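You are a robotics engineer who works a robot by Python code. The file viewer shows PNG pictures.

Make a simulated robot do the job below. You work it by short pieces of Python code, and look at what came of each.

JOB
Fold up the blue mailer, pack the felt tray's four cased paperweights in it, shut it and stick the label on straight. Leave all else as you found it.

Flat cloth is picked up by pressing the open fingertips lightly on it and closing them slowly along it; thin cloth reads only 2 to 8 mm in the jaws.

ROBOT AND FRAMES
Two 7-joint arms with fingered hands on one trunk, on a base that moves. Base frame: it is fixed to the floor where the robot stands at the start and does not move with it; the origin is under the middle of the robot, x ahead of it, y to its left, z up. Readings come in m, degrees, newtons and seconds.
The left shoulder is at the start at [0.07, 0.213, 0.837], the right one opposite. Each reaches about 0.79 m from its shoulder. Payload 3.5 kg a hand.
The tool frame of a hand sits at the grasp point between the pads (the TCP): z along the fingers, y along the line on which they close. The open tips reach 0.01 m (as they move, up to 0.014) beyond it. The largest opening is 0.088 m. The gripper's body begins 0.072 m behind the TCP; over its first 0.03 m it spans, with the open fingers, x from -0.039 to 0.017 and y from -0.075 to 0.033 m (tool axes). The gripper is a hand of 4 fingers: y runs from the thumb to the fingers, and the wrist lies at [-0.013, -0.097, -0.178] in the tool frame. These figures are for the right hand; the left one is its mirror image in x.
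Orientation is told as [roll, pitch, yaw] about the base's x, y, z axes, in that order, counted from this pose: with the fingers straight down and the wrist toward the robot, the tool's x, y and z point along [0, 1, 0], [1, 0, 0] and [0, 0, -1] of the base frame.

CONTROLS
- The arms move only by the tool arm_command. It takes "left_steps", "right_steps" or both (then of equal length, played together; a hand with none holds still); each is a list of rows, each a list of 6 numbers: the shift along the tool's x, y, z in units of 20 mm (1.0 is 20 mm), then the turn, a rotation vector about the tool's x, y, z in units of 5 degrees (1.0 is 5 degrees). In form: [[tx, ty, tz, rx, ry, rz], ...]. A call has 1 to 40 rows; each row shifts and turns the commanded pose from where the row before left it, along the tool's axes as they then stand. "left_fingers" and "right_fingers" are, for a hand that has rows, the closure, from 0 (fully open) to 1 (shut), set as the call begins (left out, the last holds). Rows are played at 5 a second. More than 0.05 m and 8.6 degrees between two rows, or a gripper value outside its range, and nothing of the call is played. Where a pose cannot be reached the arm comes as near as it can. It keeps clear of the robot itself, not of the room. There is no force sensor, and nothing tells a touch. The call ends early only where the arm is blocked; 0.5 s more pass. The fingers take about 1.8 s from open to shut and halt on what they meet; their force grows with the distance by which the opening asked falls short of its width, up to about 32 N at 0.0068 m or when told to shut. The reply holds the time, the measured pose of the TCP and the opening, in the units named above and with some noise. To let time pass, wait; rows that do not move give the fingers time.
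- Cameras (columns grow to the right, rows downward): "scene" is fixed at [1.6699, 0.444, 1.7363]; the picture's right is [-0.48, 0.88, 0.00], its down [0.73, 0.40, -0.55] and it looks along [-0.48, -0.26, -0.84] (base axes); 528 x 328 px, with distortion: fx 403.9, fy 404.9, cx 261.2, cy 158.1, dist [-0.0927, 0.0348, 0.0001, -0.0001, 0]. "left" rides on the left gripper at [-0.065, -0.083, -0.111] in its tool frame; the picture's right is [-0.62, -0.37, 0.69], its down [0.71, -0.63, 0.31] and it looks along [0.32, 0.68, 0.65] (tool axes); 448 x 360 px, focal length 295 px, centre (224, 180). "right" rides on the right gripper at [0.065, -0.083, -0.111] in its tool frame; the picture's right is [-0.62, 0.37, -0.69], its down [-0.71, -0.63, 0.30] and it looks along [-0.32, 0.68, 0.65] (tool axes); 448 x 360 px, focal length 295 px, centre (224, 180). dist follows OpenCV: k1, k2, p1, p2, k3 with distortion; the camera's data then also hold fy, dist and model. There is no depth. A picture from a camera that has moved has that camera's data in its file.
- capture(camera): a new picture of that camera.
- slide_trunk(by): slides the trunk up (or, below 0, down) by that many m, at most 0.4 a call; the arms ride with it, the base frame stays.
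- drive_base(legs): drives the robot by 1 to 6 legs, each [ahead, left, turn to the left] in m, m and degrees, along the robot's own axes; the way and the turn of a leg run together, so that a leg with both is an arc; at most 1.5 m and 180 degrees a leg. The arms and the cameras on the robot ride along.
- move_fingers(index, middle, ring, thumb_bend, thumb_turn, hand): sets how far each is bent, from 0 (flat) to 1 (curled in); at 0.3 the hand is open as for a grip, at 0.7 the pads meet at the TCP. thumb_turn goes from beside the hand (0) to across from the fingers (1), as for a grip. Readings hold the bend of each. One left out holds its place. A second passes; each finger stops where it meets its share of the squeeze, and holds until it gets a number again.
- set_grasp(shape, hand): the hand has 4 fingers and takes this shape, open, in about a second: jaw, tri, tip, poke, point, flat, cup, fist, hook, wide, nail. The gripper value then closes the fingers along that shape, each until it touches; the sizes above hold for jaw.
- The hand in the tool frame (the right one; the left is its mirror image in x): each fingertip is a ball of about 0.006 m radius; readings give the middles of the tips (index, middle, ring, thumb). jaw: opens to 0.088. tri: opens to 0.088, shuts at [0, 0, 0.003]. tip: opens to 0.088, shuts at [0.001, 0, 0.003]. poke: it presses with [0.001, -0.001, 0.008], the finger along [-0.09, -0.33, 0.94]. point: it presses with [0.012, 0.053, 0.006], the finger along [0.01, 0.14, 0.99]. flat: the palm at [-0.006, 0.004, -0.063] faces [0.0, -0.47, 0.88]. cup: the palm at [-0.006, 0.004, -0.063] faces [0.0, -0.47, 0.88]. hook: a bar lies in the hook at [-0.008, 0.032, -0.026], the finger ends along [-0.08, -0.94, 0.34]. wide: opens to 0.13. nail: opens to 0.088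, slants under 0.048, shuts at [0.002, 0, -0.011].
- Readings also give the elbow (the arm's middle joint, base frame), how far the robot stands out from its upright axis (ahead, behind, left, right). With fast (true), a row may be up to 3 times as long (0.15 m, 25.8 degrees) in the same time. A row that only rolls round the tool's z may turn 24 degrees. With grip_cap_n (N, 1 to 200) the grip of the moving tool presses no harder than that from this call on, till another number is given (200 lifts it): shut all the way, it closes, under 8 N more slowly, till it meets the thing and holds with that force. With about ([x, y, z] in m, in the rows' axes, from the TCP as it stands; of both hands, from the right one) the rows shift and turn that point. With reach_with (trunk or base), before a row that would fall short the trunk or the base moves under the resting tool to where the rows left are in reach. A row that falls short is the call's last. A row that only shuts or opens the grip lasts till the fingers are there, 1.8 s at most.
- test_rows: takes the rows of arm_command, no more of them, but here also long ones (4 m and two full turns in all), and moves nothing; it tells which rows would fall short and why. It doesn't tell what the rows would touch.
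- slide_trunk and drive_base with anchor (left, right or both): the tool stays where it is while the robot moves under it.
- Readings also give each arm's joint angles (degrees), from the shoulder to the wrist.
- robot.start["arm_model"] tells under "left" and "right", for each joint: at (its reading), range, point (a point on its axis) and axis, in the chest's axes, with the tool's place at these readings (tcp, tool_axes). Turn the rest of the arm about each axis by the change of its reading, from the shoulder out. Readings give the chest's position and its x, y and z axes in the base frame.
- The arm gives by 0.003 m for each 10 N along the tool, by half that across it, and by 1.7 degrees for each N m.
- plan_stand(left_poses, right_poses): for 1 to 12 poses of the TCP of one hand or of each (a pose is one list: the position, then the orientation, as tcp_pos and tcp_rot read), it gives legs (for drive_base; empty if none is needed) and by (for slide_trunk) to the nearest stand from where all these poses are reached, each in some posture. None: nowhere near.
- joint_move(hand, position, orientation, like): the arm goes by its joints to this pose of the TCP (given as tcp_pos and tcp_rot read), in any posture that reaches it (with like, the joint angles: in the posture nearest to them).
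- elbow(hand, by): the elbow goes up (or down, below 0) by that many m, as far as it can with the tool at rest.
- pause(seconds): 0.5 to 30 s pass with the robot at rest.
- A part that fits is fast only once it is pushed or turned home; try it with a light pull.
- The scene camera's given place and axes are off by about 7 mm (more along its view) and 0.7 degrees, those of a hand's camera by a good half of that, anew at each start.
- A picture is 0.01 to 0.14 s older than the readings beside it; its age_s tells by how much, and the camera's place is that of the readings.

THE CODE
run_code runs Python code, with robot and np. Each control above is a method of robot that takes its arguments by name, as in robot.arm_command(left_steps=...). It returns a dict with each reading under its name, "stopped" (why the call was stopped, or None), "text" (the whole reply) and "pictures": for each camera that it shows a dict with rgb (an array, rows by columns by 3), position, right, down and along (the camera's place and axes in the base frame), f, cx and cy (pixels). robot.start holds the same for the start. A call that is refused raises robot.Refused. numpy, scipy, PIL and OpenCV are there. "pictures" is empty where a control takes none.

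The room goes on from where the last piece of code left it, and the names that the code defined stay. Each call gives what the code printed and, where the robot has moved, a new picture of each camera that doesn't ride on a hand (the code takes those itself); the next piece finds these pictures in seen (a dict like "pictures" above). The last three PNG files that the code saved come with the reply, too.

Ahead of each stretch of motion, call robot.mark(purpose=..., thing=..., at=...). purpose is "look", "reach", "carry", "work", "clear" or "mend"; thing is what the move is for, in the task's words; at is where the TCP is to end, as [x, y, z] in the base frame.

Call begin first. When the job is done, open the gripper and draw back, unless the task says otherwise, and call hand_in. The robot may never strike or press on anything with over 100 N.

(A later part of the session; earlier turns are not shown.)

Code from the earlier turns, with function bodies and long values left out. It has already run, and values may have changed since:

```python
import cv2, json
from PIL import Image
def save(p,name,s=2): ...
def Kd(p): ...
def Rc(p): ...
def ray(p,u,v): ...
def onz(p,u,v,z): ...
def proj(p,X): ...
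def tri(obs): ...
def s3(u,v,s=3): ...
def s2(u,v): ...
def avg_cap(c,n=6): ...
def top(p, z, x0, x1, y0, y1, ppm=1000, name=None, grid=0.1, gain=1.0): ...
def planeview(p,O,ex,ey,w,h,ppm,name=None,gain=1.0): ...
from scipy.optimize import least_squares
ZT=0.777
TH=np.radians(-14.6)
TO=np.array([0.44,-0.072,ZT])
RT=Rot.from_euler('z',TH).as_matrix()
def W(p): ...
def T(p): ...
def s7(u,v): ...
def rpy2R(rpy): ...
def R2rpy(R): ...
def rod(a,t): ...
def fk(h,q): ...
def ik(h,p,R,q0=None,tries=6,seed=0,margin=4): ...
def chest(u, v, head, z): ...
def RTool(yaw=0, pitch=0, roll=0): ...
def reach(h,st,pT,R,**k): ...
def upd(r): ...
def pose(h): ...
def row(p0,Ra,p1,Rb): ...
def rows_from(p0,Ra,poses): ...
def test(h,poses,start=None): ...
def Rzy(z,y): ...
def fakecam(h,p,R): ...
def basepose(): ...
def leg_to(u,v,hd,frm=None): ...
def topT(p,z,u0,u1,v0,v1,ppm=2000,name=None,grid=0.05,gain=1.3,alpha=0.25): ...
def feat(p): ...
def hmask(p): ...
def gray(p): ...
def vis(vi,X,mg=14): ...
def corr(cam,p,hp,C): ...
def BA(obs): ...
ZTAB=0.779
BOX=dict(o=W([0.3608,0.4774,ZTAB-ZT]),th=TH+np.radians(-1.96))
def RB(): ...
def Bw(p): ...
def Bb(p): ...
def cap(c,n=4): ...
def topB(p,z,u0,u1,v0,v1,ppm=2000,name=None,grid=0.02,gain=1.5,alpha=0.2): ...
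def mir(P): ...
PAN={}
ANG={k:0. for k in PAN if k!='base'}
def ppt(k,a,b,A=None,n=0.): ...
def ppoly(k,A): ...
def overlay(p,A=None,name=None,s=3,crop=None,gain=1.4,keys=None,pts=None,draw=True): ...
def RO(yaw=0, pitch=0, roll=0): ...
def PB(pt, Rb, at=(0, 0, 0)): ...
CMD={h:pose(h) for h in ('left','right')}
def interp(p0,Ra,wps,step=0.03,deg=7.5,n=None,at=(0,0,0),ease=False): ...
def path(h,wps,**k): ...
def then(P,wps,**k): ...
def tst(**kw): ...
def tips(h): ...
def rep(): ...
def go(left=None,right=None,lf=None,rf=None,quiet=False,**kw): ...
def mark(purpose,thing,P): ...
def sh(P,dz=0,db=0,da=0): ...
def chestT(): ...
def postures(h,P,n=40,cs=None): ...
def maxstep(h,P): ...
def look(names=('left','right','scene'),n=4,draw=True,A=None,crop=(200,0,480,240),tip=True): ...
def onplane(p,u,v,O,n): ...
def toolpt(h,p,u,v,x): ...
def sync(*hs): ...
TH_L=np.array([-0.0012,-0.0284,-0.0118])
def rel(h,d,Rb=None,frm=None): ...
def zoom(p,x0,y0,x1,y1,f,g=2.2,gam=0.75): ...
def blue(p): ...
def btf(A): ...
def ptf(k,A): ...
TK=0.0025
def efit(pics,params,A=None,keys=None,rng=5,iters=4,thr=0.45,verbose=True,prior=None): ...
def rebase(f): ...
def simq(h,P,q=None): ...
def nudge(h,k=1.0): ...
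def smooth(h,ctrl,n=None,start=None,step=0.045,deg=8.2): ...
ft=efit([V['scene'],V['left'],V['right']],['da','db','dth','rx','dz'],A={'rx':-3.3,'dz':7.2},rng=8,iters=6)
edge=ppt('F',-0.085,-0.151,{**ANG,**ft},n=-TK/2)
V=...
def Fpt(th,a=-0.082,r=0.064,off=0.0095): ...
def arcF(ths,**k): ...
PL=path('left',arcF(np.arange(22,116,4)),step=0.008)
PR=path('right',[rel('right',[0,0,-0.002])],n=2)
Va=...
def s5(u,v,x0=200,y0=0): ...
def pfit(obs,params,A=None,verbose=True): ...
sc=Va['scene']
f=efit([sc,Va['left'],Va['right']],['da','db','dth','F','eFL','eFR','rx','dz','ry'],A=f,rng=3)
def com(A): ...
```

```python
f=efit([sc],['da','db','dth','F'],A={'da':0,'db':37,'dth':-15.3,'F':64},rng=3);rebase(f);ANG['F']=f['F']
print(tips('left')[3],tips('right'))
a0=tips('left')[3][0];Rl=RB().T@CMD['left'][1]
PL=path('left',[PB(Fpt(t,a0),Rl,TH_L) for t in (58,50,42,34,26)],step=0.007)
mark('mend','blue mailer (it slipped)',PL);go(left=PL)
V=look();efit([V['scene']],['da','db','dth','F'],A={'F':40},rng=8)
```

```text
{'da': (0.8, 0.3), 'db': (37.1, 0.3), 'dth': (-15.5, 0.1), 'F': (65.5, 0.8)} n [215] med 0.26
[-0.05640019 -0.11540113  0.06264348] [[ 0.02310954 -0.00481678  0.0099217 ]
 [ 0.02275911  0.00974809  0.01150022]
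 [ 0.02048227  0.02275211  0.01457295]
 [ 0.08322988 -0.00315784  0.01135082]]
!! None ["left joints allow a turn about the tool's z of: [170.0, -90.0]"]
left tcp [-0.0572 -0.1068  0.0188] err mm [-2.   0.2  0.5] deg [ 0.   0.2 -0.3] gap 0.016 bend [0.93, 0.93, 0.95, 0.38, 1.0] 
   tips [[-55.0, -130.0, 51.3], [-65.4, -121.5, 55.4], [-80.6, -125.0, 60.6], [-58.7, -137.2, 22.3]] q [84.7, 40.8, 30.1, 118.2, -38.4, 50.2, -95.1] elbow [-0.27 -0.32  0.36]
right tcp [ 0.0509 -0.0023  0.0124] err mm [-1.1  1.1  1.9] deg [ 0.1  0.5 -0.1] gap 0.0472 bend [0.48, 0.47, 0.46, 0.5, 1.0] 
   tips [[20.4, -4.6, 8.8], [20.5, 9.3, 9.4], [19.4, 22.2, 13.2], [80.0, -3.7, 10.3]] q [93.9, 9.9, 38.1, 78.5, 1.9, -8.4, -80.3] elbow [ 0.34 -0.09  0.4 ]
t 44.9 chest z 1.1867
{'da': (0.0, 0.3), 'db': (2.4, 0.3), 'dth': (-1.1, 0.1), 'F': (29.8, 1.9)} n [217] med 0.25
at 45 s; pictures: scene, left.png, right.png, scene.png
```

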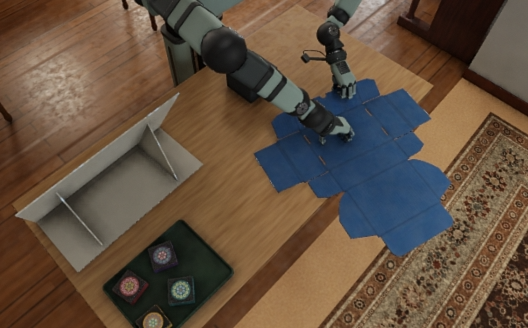

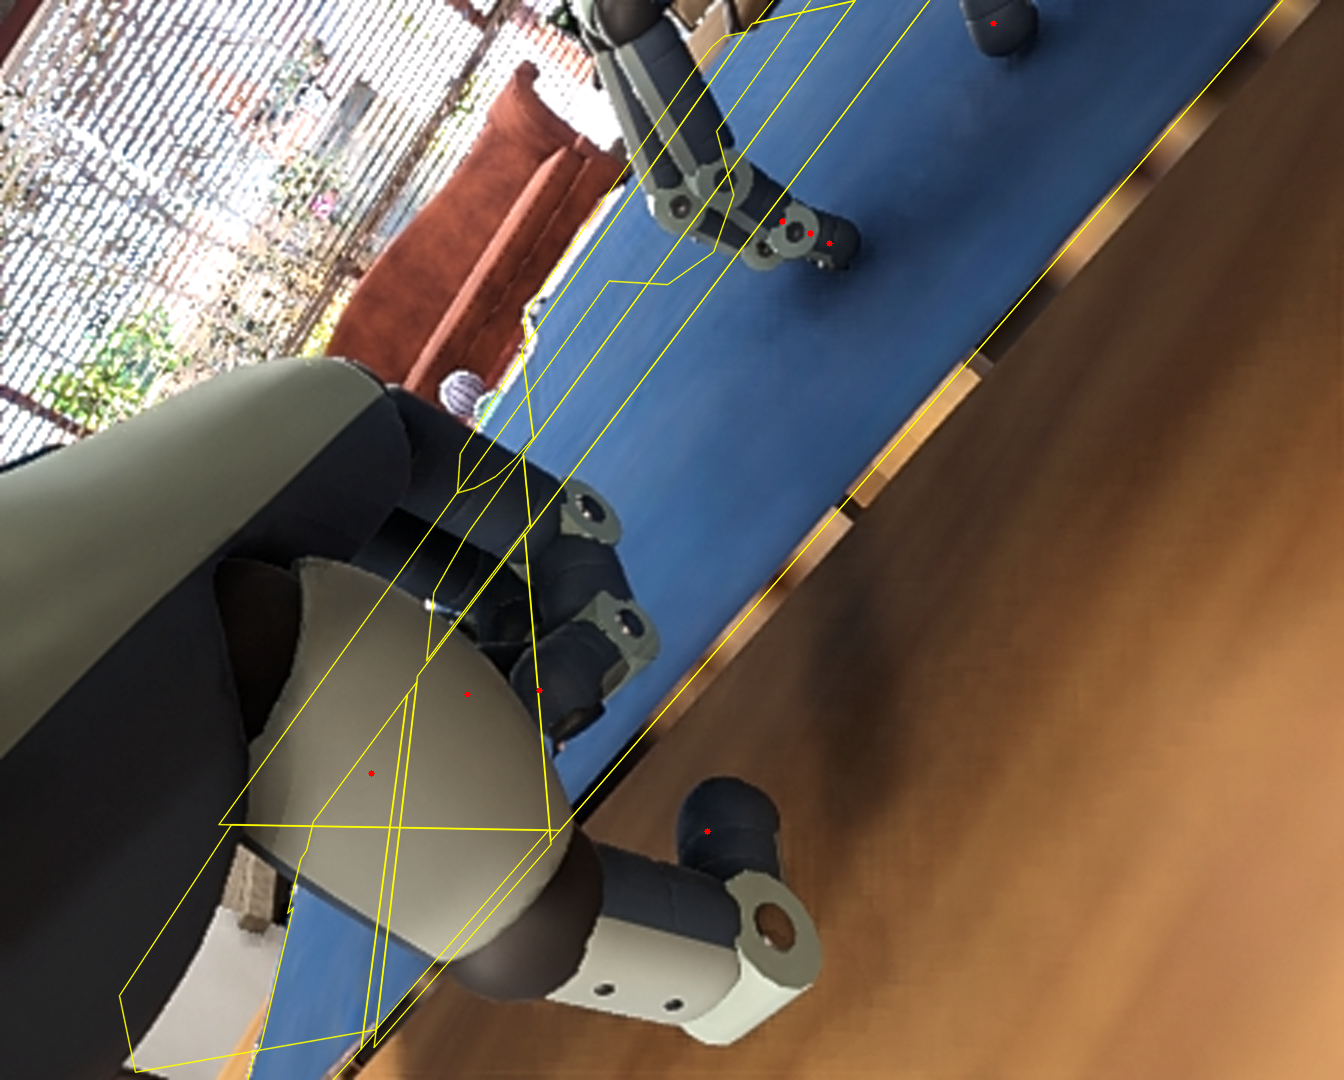

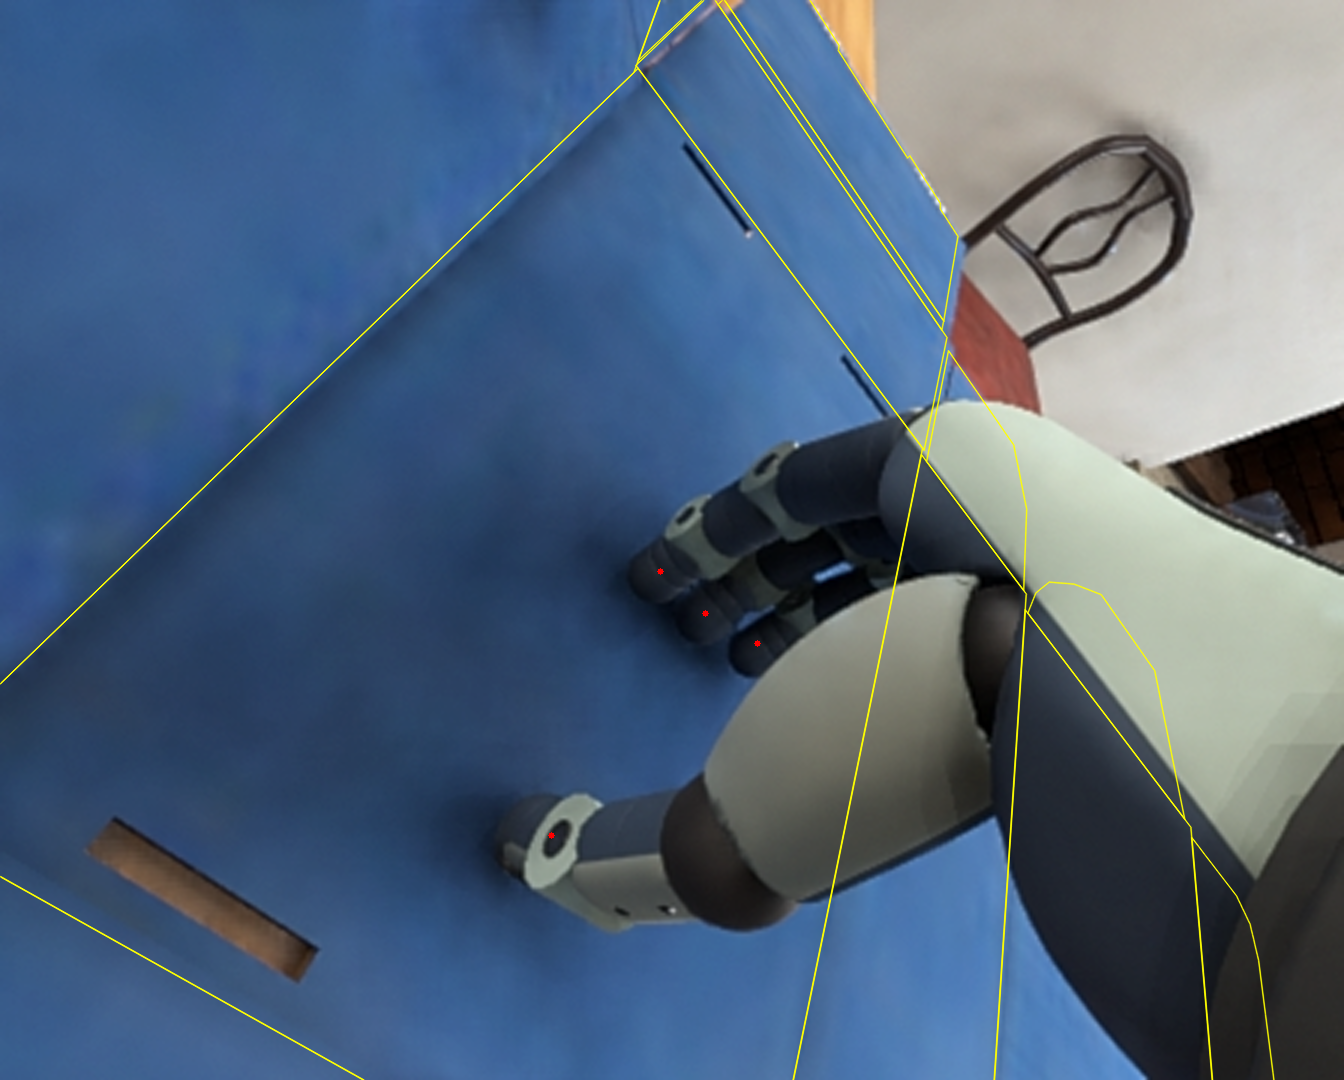

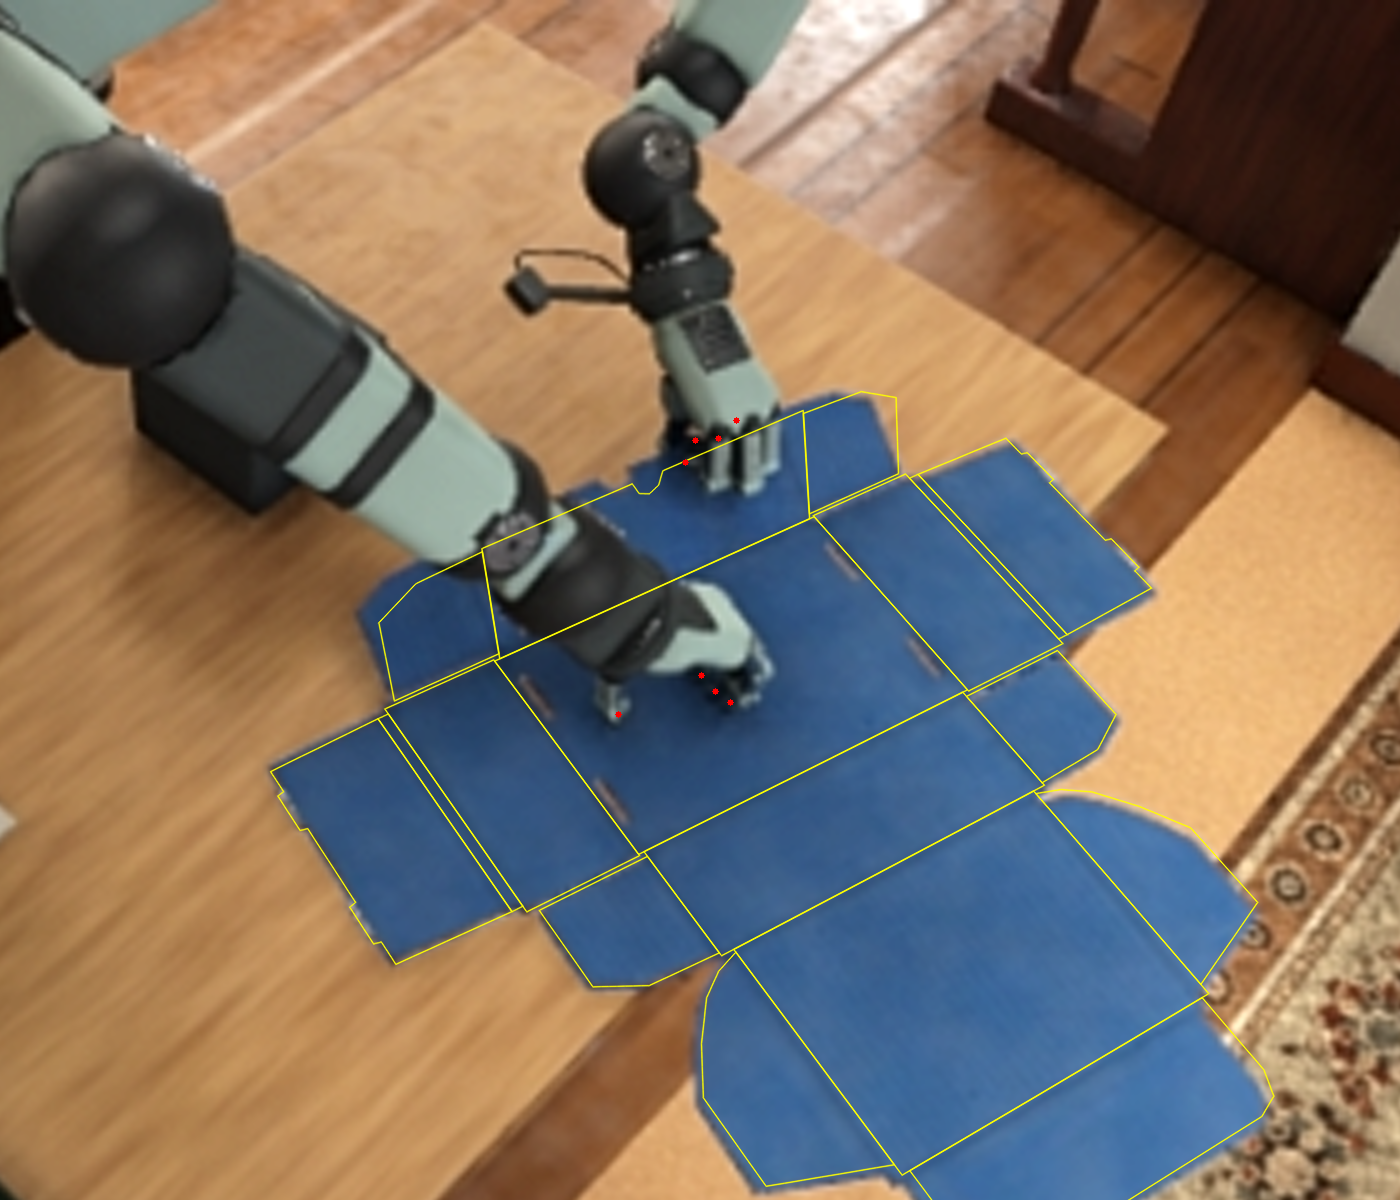

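```python
f=efit([V['scene']],['da','db','dth','F'],A={'F':35},rng=5)
g=pfit([(V['left'],'F',(.011,-.151),s3(972,362)),(V['left'],'F',(-.011,-.151),s3(843,512))],['F','da'],f)
overlay(V['left'],{**f,'F':g['F']},'left.png');overlay(V['scene'],{**f,'F':g['F']},'scene.png',5,(200,0,480,280))
```

```text
{'da': (0.4, 0.3), 'db': (2.4, 0.3), 'dth': (-1.0, 0.1), 'F': (30.2, 1.9)} n [217] med 0.25
{'F': 31.1, 'da': -0.4} [1.3, -0.9, -2.0, 1.2]
at 45 s; pictures: left.png, scene.png
```

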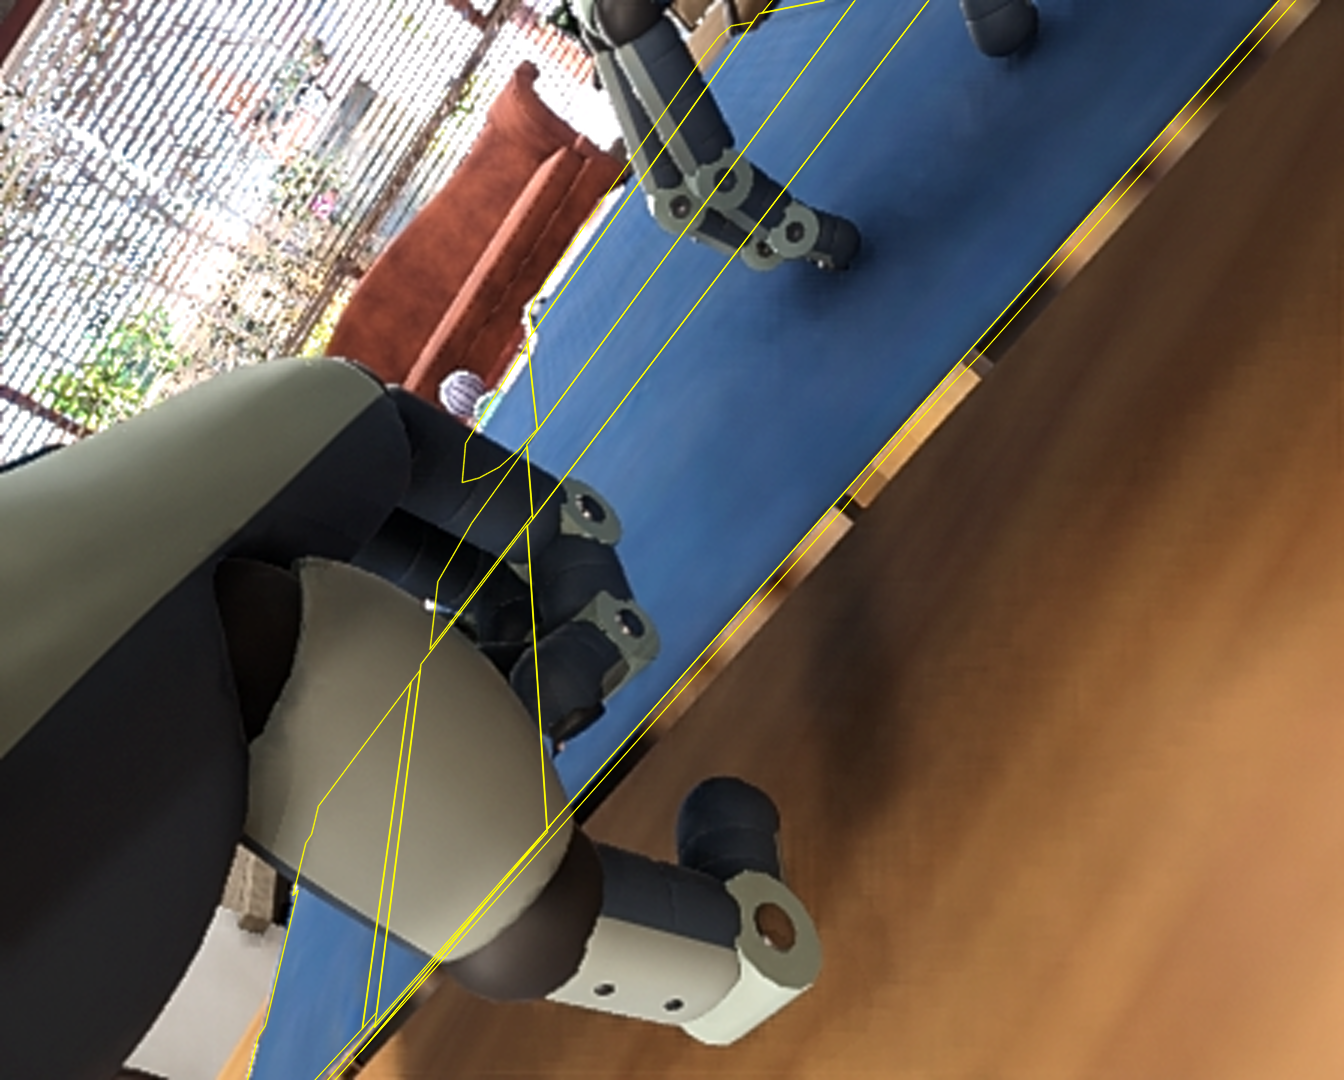

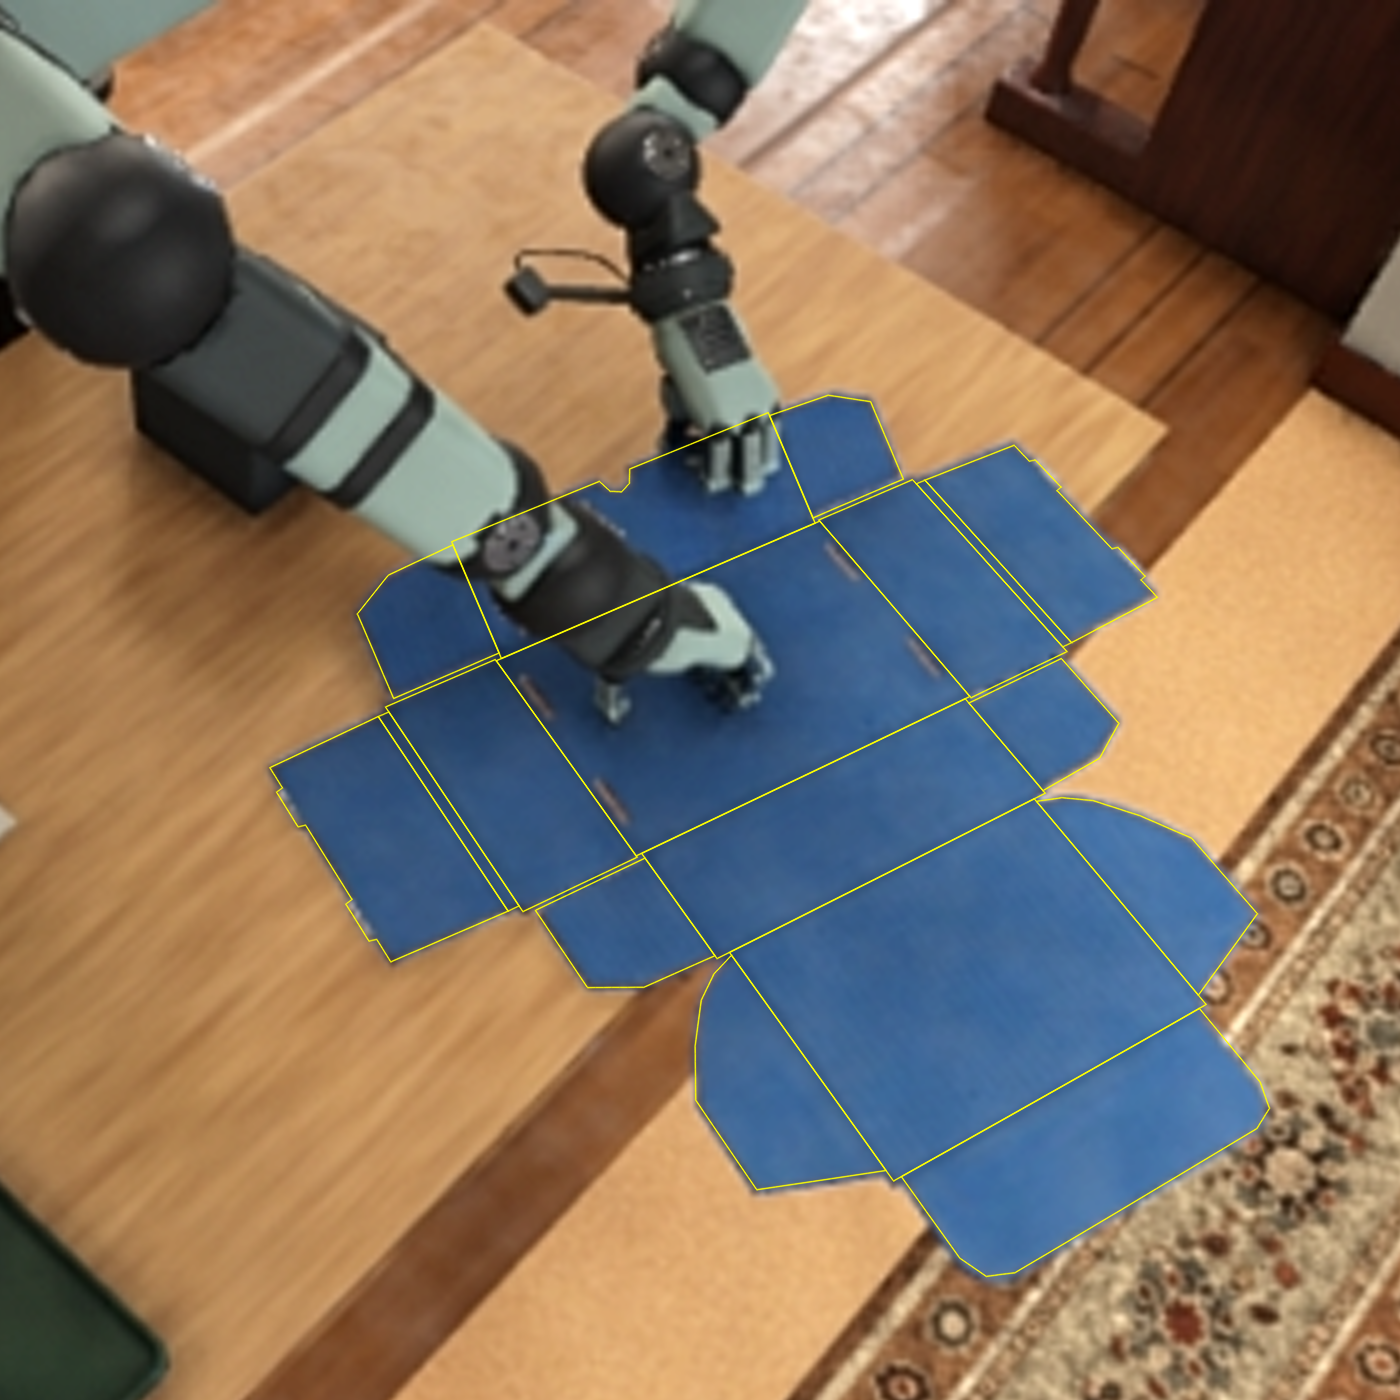

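```python
rebase(f);ANG['F']=31.
def chain(pts,rs,ds=0.005):
    out=[]
    for i in range(len(pts)-1):
        a,b=np.array(pts[i],float),np.array(pts[i+1],float);n=max(2,int(np.linalg.norm(b-a)/max(ds,0.6*min(rs[i],rs[i+1])))+1)
        for t in np.linspace(0,1,n+1)[(0 if i==0 else 1):]: out.append([*(a+(b-a)*t),rs[i]+(rs[i+1]-rs[i])*t])
    return out
def elbow2(m,d,l1,l2,sg):
    v=d-m;D=min(np.linalg.norm(v),l1+l2-1e-5);e=v/np.linalg.norm(v);x=(l1*l1-l2*l2+D*D)/(2*D);hh=np.sqrt(max(0,l1*l1-x*x));return m+e*x+sg*hh*np.array([e[1],-e[0]])
def hand(h,fing='jaw',c=0.0,thumb=None,index=None):
    S_={};y=0.0495-0.0435*c
    for nm,x,dz in [('index',0.0045,0.),('middle',-0.009,0.001),('ring',-0.023,-0.003)]:
        mode=index if (nm=='index' and index) else fing
        m=np.array([0.024,-0.063+dz])
        if mode=='curl': pts=[m,np.array([0.026,-0.024+dz]),np.array([0.003,-0.022+dz]),np.array([-0.006,-0.039+dz])]
        else:
            ang=np.radians(np.interp(c,[0,0.4,1],[8,-8,-20]));dr=np.array([np.sin(ang),np.cos(ang)])
            rd=np.array([y,np.interp(c,[0,0.4,1],[0.002,0.0035,0.003])+dz]);dip=rd-0.009*dr+np.array([0.002,0])
            pts=[m,elbow2(m,dip,0.0385,0.0215+max(0,np.linalg.norm(dip-m)-0.058),1),dip,rd+0.0028*dr]
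        S_[nm]=chain([[x,*q] for q in pts],[0.009,0.008,0.007,0.0062])
    if thumb=='nail': pts=[(-0.041,-0.0465),(-0.0465,-0.0194),(-0.026,-0.0105)]
    else:
        yt=-0.05+0.043*c;pts=[(np.interp(c,[0,1],[-0.040,-0.028]),-0.042),(np.interp(c,[0,0.4,1],[-0.045,-0.0385,-0.018]),-0.012),(yt+np.interp(c,[0,0.4,1],[-0.001,0.001,0.001]),np.interp(c,[0,0.4,1],[0.0035,0.0058,0.0058]))]
    S_['thumb']=chain([[0,*q] for q in pts],[0.0095,0.008,0.0068])
    S_['thenar']=chain([[-0.002,-0.028,-0.085],[0,-0.033,-0.062],[0,*pts[0]]],[0.018,0.016,0.0095])
    S_['palm']=sum([chain([[x,0.018,-0.068],[x,-0.030,-0.103]],[0.013,0.018]) for x in (0.002,-0.011,-0.024)],[])
    S_['wrist']=chain([[-0.013,-0.046,-0.111],[-0.013,-0.062,-0.132],[-0.013,-0.097,-0.178]],[0.030,0.030,0.036])
    S_['cam']=chain([[-0.013,-0.058,-0.126],[0.068,-0.090,-0.118]],[0.006,0.006])+[[0.068,-0.090,-0.118,0.018]]
    out={k:np.array(v) for k,v in S_.items()}
    if h=='left':
        for v in out.values(): v[:,0]*=-1
    return out
def hw(H,P): return {k:np.c_[Bb(P[0]+v[:,:3]@P[1].T),v[:,3]] for k,v in H.items()}
def drawhand(im,p,Hs,s,crop=None):
    for Hh in Hs:
        for k,v in Hh.items():
            X=Bw(v[:,:3]);uv=(proj(p,X)+.5)*s-.5-(np.array(crop[:2])*s if crop else 0);d=(X-p['position'])@p['along']
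            for q,dd,r in zip(uv,d,v[:,3]):
                if dd>0.05 and np.abs(q).max()<4000: cv2.circle(im,tuple(q.astype(int)),int(r*p['f']/dd*s),(255,80,80),1,cv2.LINE_AA)
    return im
def poly_d(Q,P):
    P=np.array(P);a=P;b=np.roll(P,-1,0);d=b-a
    t=np.clip(((Q[:,None]-a)*d).sum(2)/(d*d).sum(1),0,1);dist=np.linalg.norm(Q[:,None]-a-t[...,None]*d,axis=2).min(1)
    cr=((a[:,1]>Q[:,None,1])!=(b[:,1]>Q[:,None,1]))&(Q[:,None,0]<d[:,0]*(Q[:,None,1]-a[:,1])/np.where(d[:,1]==0,1e-9,d[:,1])+a[:,0])
    return np.where(cr.sum(1)%2==1,0,dist)
def box_d(X,lo,hi): return np.linalg.norm(np.maximum(np.maximum(lo-X,X-hi),0),axis=1)
def clear(Hh,A=None,other=None,skip=(),lim=0.012):
    A={**ANG,**(A or {})};out={};names=sum([[k]*len(v) for k,v in Hh.items()],[]);S_=np.vstack(list(Hh.values()));X=S_[:,:3];r=S_[:,3];D={}
    for k in PAN:
        Rk,tk=ptf(k,A);Q=(X-tk)@Rk;D[k]=np.hypot(poly_d(Q[:,:2],PAN[k][2]),np.maximum(np.abs(Q[:,2]-TK/2)-TK/2,0))-r
    Xt=(Bw(X)-TO)@RT
    D['table']=box_d(Xt,np.array([-0.01,0.006,-0.03]),np.array([1.168,0.604,0.002]))-r
    D['disp']=box_d(Xt,np.array([0.353,0.087,0]),np.array([0.47,0.227,0.078]))-r
    D['card']=box_d(Xt,np.array([0.72,0.1,0]),np.array([1.15,0.25,0.27]))-r
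    if other is not None:
        O=np.vstack(list(other.values()));D['hand']=(np.linalg.norm(X[:,None]-O[:,:3],axis=2)-O[:,3]).min(1)-r
    names=np.array(names)
    for k,d in D.items():
        for nm in Hh:
            m=d[names==nm].min()
            if m<lim and (nm,k) not in skip and k not in skip: out[nm+'-'+k]=round(m*1000,1)
    return {k:float(v) for k,v in out.items()}
HL=hand('left','curl',thumb='nail');HR=hand('right','jaw',0.4)
Hs=[hw(HL,pose('left')),hw(HR,pose('right'))]
Image.fromarray(drawhand(overlay(V['scene'],s=8,crop=(280,20,380,160),draw=False),V['scene'],Hs,8,(280,20,380,160))).save('scene.png')
Image.fromarray(drawhand(overlay(V['left'],draw=False),V['left'],Hs,3)).save('left.png')
Image.fromarray(drawhand(overlay(V['right'],draw=False),V['right'],Hs,3)).save('right.png')
print(clear(Hs[0],other=Hs[1]),clear(Hs[1]))
```

```text
{'index-F': 5.7, 'middle-F': 5.6, 'ring-F': 8.7, 'thumb-F': 7.2} {'index-base': -2.3, 'middle-base': -3.3, 'ring-base': 0.7, 'thumb-base': -3.0, 'index-table': 0.2, 'middle-table': -0.8, 'ring-table': 3.2, 'thumb-table': -0.5}
at 45 s; pictures: scene.png, left.png, right.png
```

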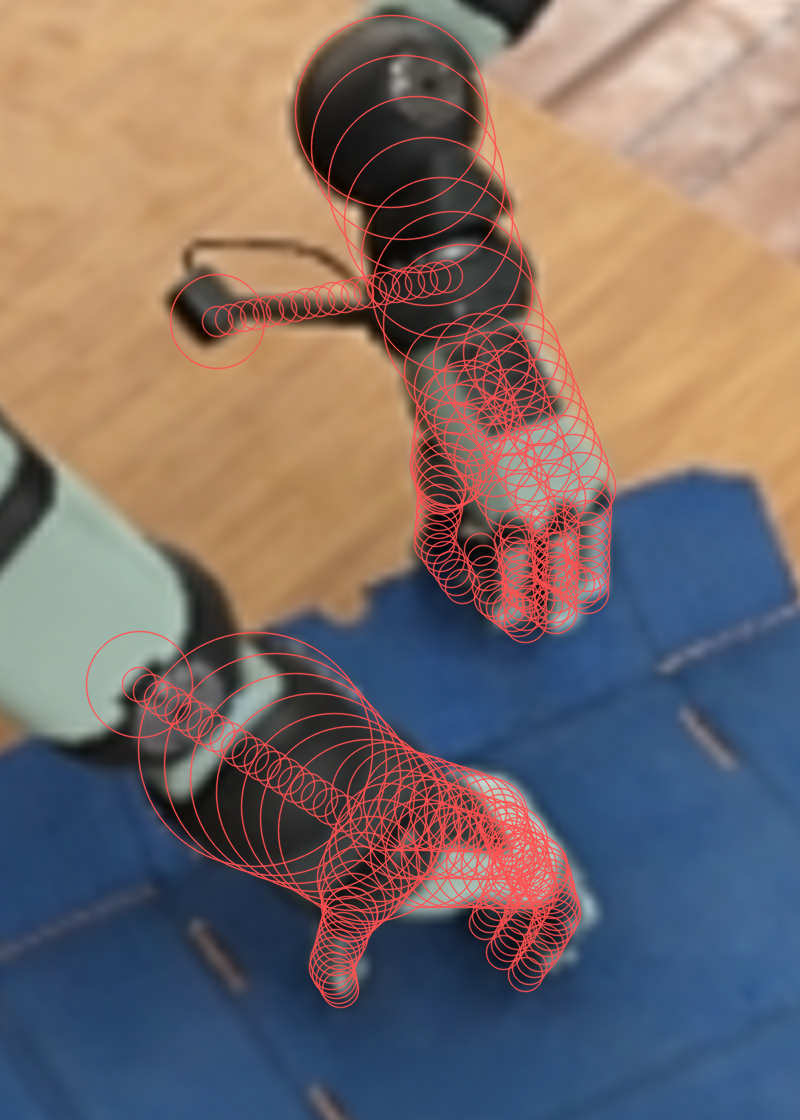

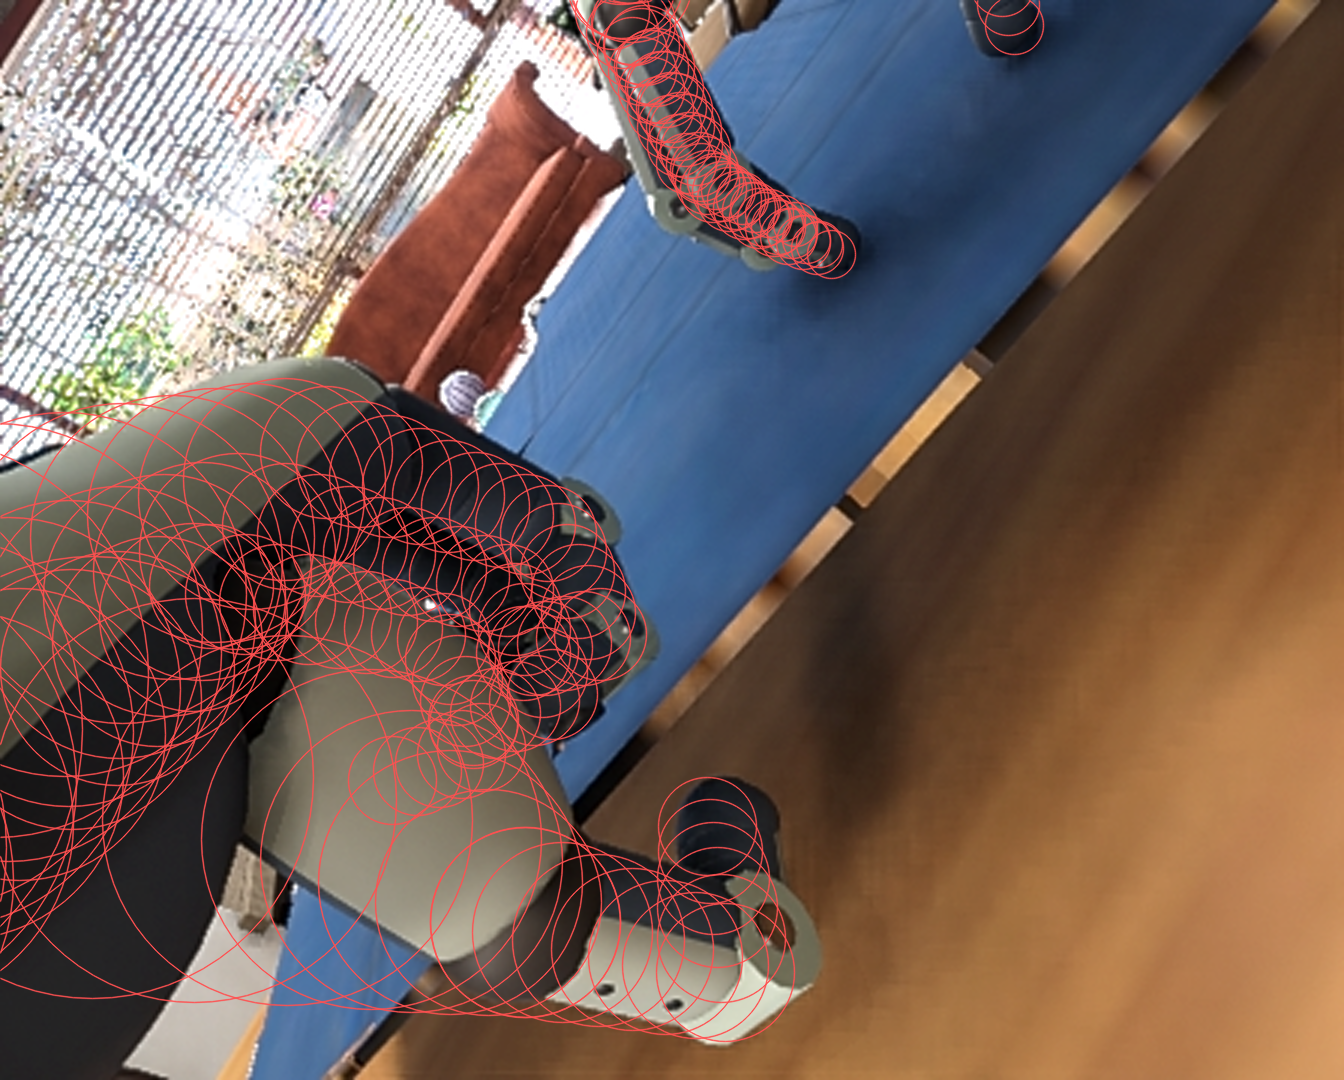

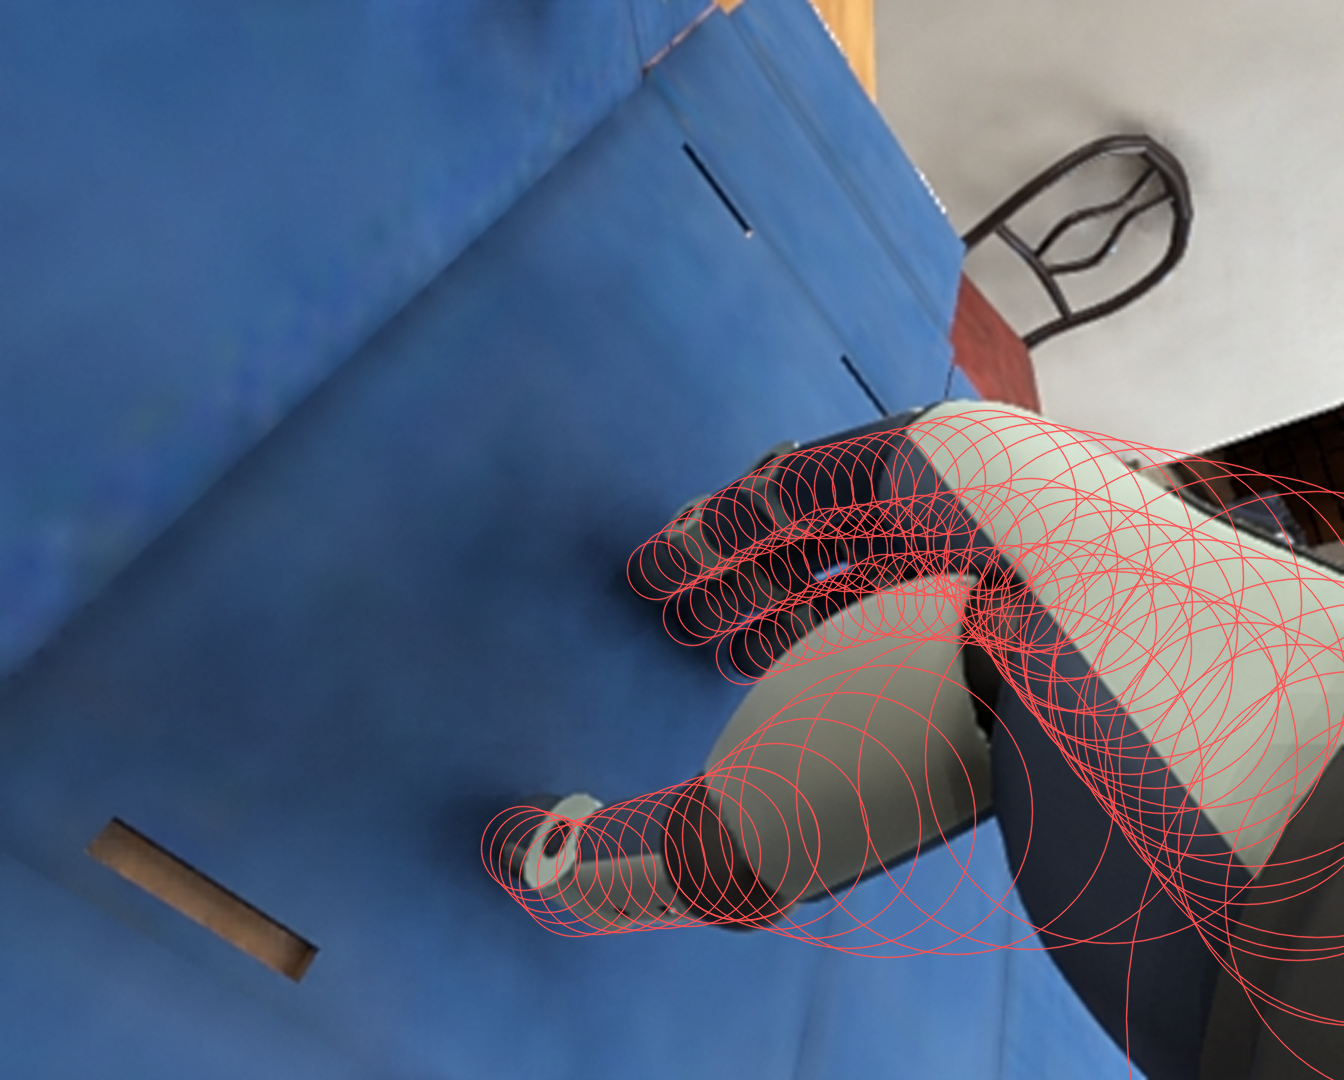

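```python
_hand=hand
def hand(h,fing='jaw',c=0.0,thumb=None,index=None):
    H=_hand(h,fing,c,thumb,index);sg=-1 if h=='left' else 1
    H['thenar']=np.vstack([H['thenar'],[[0,-0.024,-0.068,0.015]]])
    H['cam'][-1]=[sg*0.071,-0.094,-0.123,0.018]
    for k in ('index','middle','ring'): H[k][:,3]+=0.002*np.sin(np.linspace(0,np.pi,len(H[k])))**2
    return H
HL=hand('left','curl',thumb='nail');HR=hand('right','jaw',0.4)
def boxT(): t=T(BOX['o']);return t[0].round(4),t[1].round(4),np.degrees(BOX['th']-TH).round(1)
def carry(P,u,v,thd,k=1.0):
    o1=W([u,v,ZTAB-ZT]);dth=(TH+np.radians(thd)-BOX['th'])*k;o1=BOX['o']+k*(o1-BOX['o']);Rz=rod([0,0,1],dth)
    return o1+Rz@(P[0]-BOX['o']),Rz@P[1]
print(boxT())
tg=(0.362,0.470,-2)
PR=path('right',[carry(CMD['right'],*tg)],n=10,ease=True)
l0=rel('left',[0,-0.012,0.004]);PL=path('left',[l0],n=1);PL=then(PL,[carry(l0,*tg)],n=9,ease=True)
print(clear(hw(HL,PL[-1]),skip=list(PAN),lim=0.03))
if tst(left=PL,right=PR):
    mark('mend','blue mailer (drag it back from the edge)',PR);go(left=PL,right=PR)
    o=dict(BOX);BOX['o']=W([tg[0],tg[1],ZTAB-ZT]);BOX['th']=TH+np.radians(tg[2]);V=look(('scene',))
```

```text
(np.float64(0.3634), np.float64(0.5175), np.float64(-18.7))
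{'thumb-table': 17.5, 'cam-disp': 16.3}
every row is in reach
!! None ["left joints allow a turn about the tool's z of: [10.0, -30.0]", "right joints allow a turn about the tool's z of: [140.0, -80.0]"]
left tcp [-0.0029 -0.177   0.0234] err mm [-0.7  1.1  1.1] deg [-0.1  0.3 -0. ] gap 0.016 bend [0.93, 0.93, 0.95, 0.38, 1.0] 
   tips [[6.5, -198.4, 55.9], [-6.0, -193.5, 60.0], [-19.4, -201.5, 65.2], [5.2, -206.3, 26.9]] q [91.4, -10.3, -1.0, 129.3, -62.2, 95.9, -57.2] elbow [-0.05 -0.2   0.38]
right tcp [ 0.0642 -0.0327  0.0134] err mm [-0.6  2.5  2.9] deg [ 0.7  0.6 -0.1] gap 0.0515 bend [0.46, 0.46, 0.46, 0.48, 1.0] 
   tips [[32.8, -43.8, 9.8], [30.7, -30.2, 10.7], [26.7, -19.0, 14.4], [95.0, -23.7, 11.8]] q [95.9, 10.0, 35.5, 81.1, -1.3, -16.9, -92.3] elbow [ 0.34 -0.08  0.41]
t 48.7 chest z 1.1847
at 49 s; pictures: scene, scene.png
```

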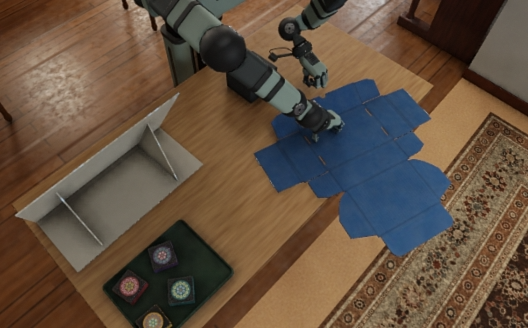

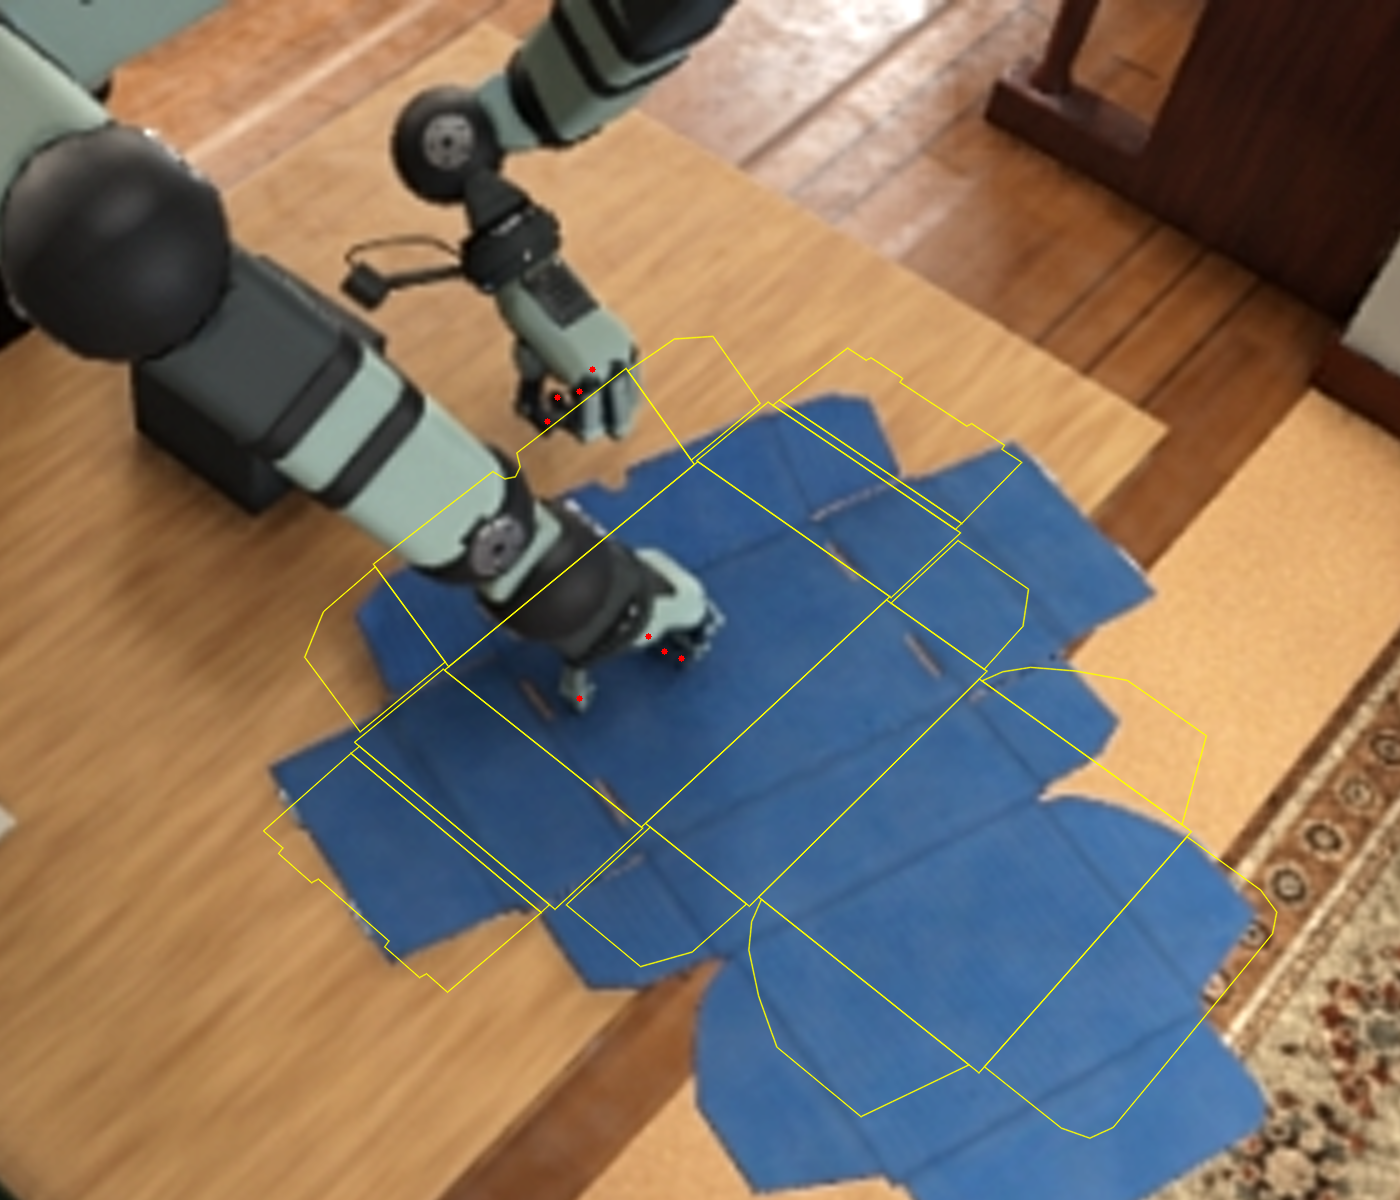

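```python
BOX.update(o);f=efit([V['scene']],['da','db','dth','F'],rng=4);rebase(f);print(boxT())
HR=hand('right','jaw',0.1)
HOLD=PB([0.045,0.035,0.006],RO(88))
Rl=RO(-8,14)
for a0 in (-0.03,-0.045):
  for t in (24,60,90,110,130,140):
    P=PB(Fpt(t,a0),Rl,TH_L);print(a0,t,clear(hw(HL,P),{'F':t},hw(HR,HOLD),lim=0.015))
print(clear(hw(HR,HOLD),{'F':130},lim=0.02))
PL=path('left',[PB(Fpt(t,-0.04),Rl,TH_L) for t in (24,45,60,75,90,110,130)],n=20);tst(left=PL,right=path('right',[HOLD],n=3))
```

```text
{'da': (-0.1, 0.3), 'db': (-0.1, 0.3), 'dth': (-0.0, 0.1), 'F': (28.1, 1.6)} n [231] med 0.25
(np.float64(0.3632), np.float64(0.5174), np.float64(-18.7))
-0.03 24 {'index-F': 8.4, 'middle-F': 8.4, 'ring-F': 12.3, 'thumb-F': 0.9, 'thenar-F': 12.4, 'thumb-table': 11.1}
-0.03 60 {'index-F': 12.8, 'middle-F': 13.8, 'thumb-F': -0.6}
-0.03 90 {'index-F': 9.4, 'middle-F': 10.6, 'ring-F': 13.6, 'thumb-F': -1.3}
-0.03 110 {'index-F': 9.3, 'middle-F': 10.5, 'ring-F': 13.6, 'thumb-F': -1.4}
-0.03 130 {'index-F': 12.0, 'middle-F': 12.7, 'thumb-F': -1.1}
-0.03 140 {'index-F': 13.6, 'middle-F': 14.3, 'thumb-F': -0.9}
-0.045 24 {'index-F': 8.4, 'middle-F': 8.4, 'ring-F': 12.3, 'thumb-F': 0.9, 'thenar-F': 12.4, 'thumb-table': 11.1}
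-0.045 60 {'index-F': 12.8, 'middle-F': 13.8, 'thumb-F': -0.6}
-0.045 90 {'index-F': 9.4, 'middle-F': 10.6, 'ring-F': 13.6, 'thumb-F': -1.3}
-0.045 110 {'index-F': 9.3, 'middle-F': 10.5, 'ring-F': 13.6, 'thumb-F': -1.4}
-0.045 130 {'index-F': 12.0, 'middle-F': 12.7, 'thumb-F': -1.1}
-0.045 140 {'index-F': 13.6, 'middle-F': 14.3, 'thumb-F': -0.9}
{'index-base': -6.2, 'middle-base': -6.0, 'ring-base': -4.9, 'thumb-base': -6.8, 'ring-K': 10.3, 'index-table': -5.4, 'middle-table': -6.2, 'ring-table': -2.4, 'thumb-table': -4.9}
every row is in reach
at 49 s; pictures: scene
```

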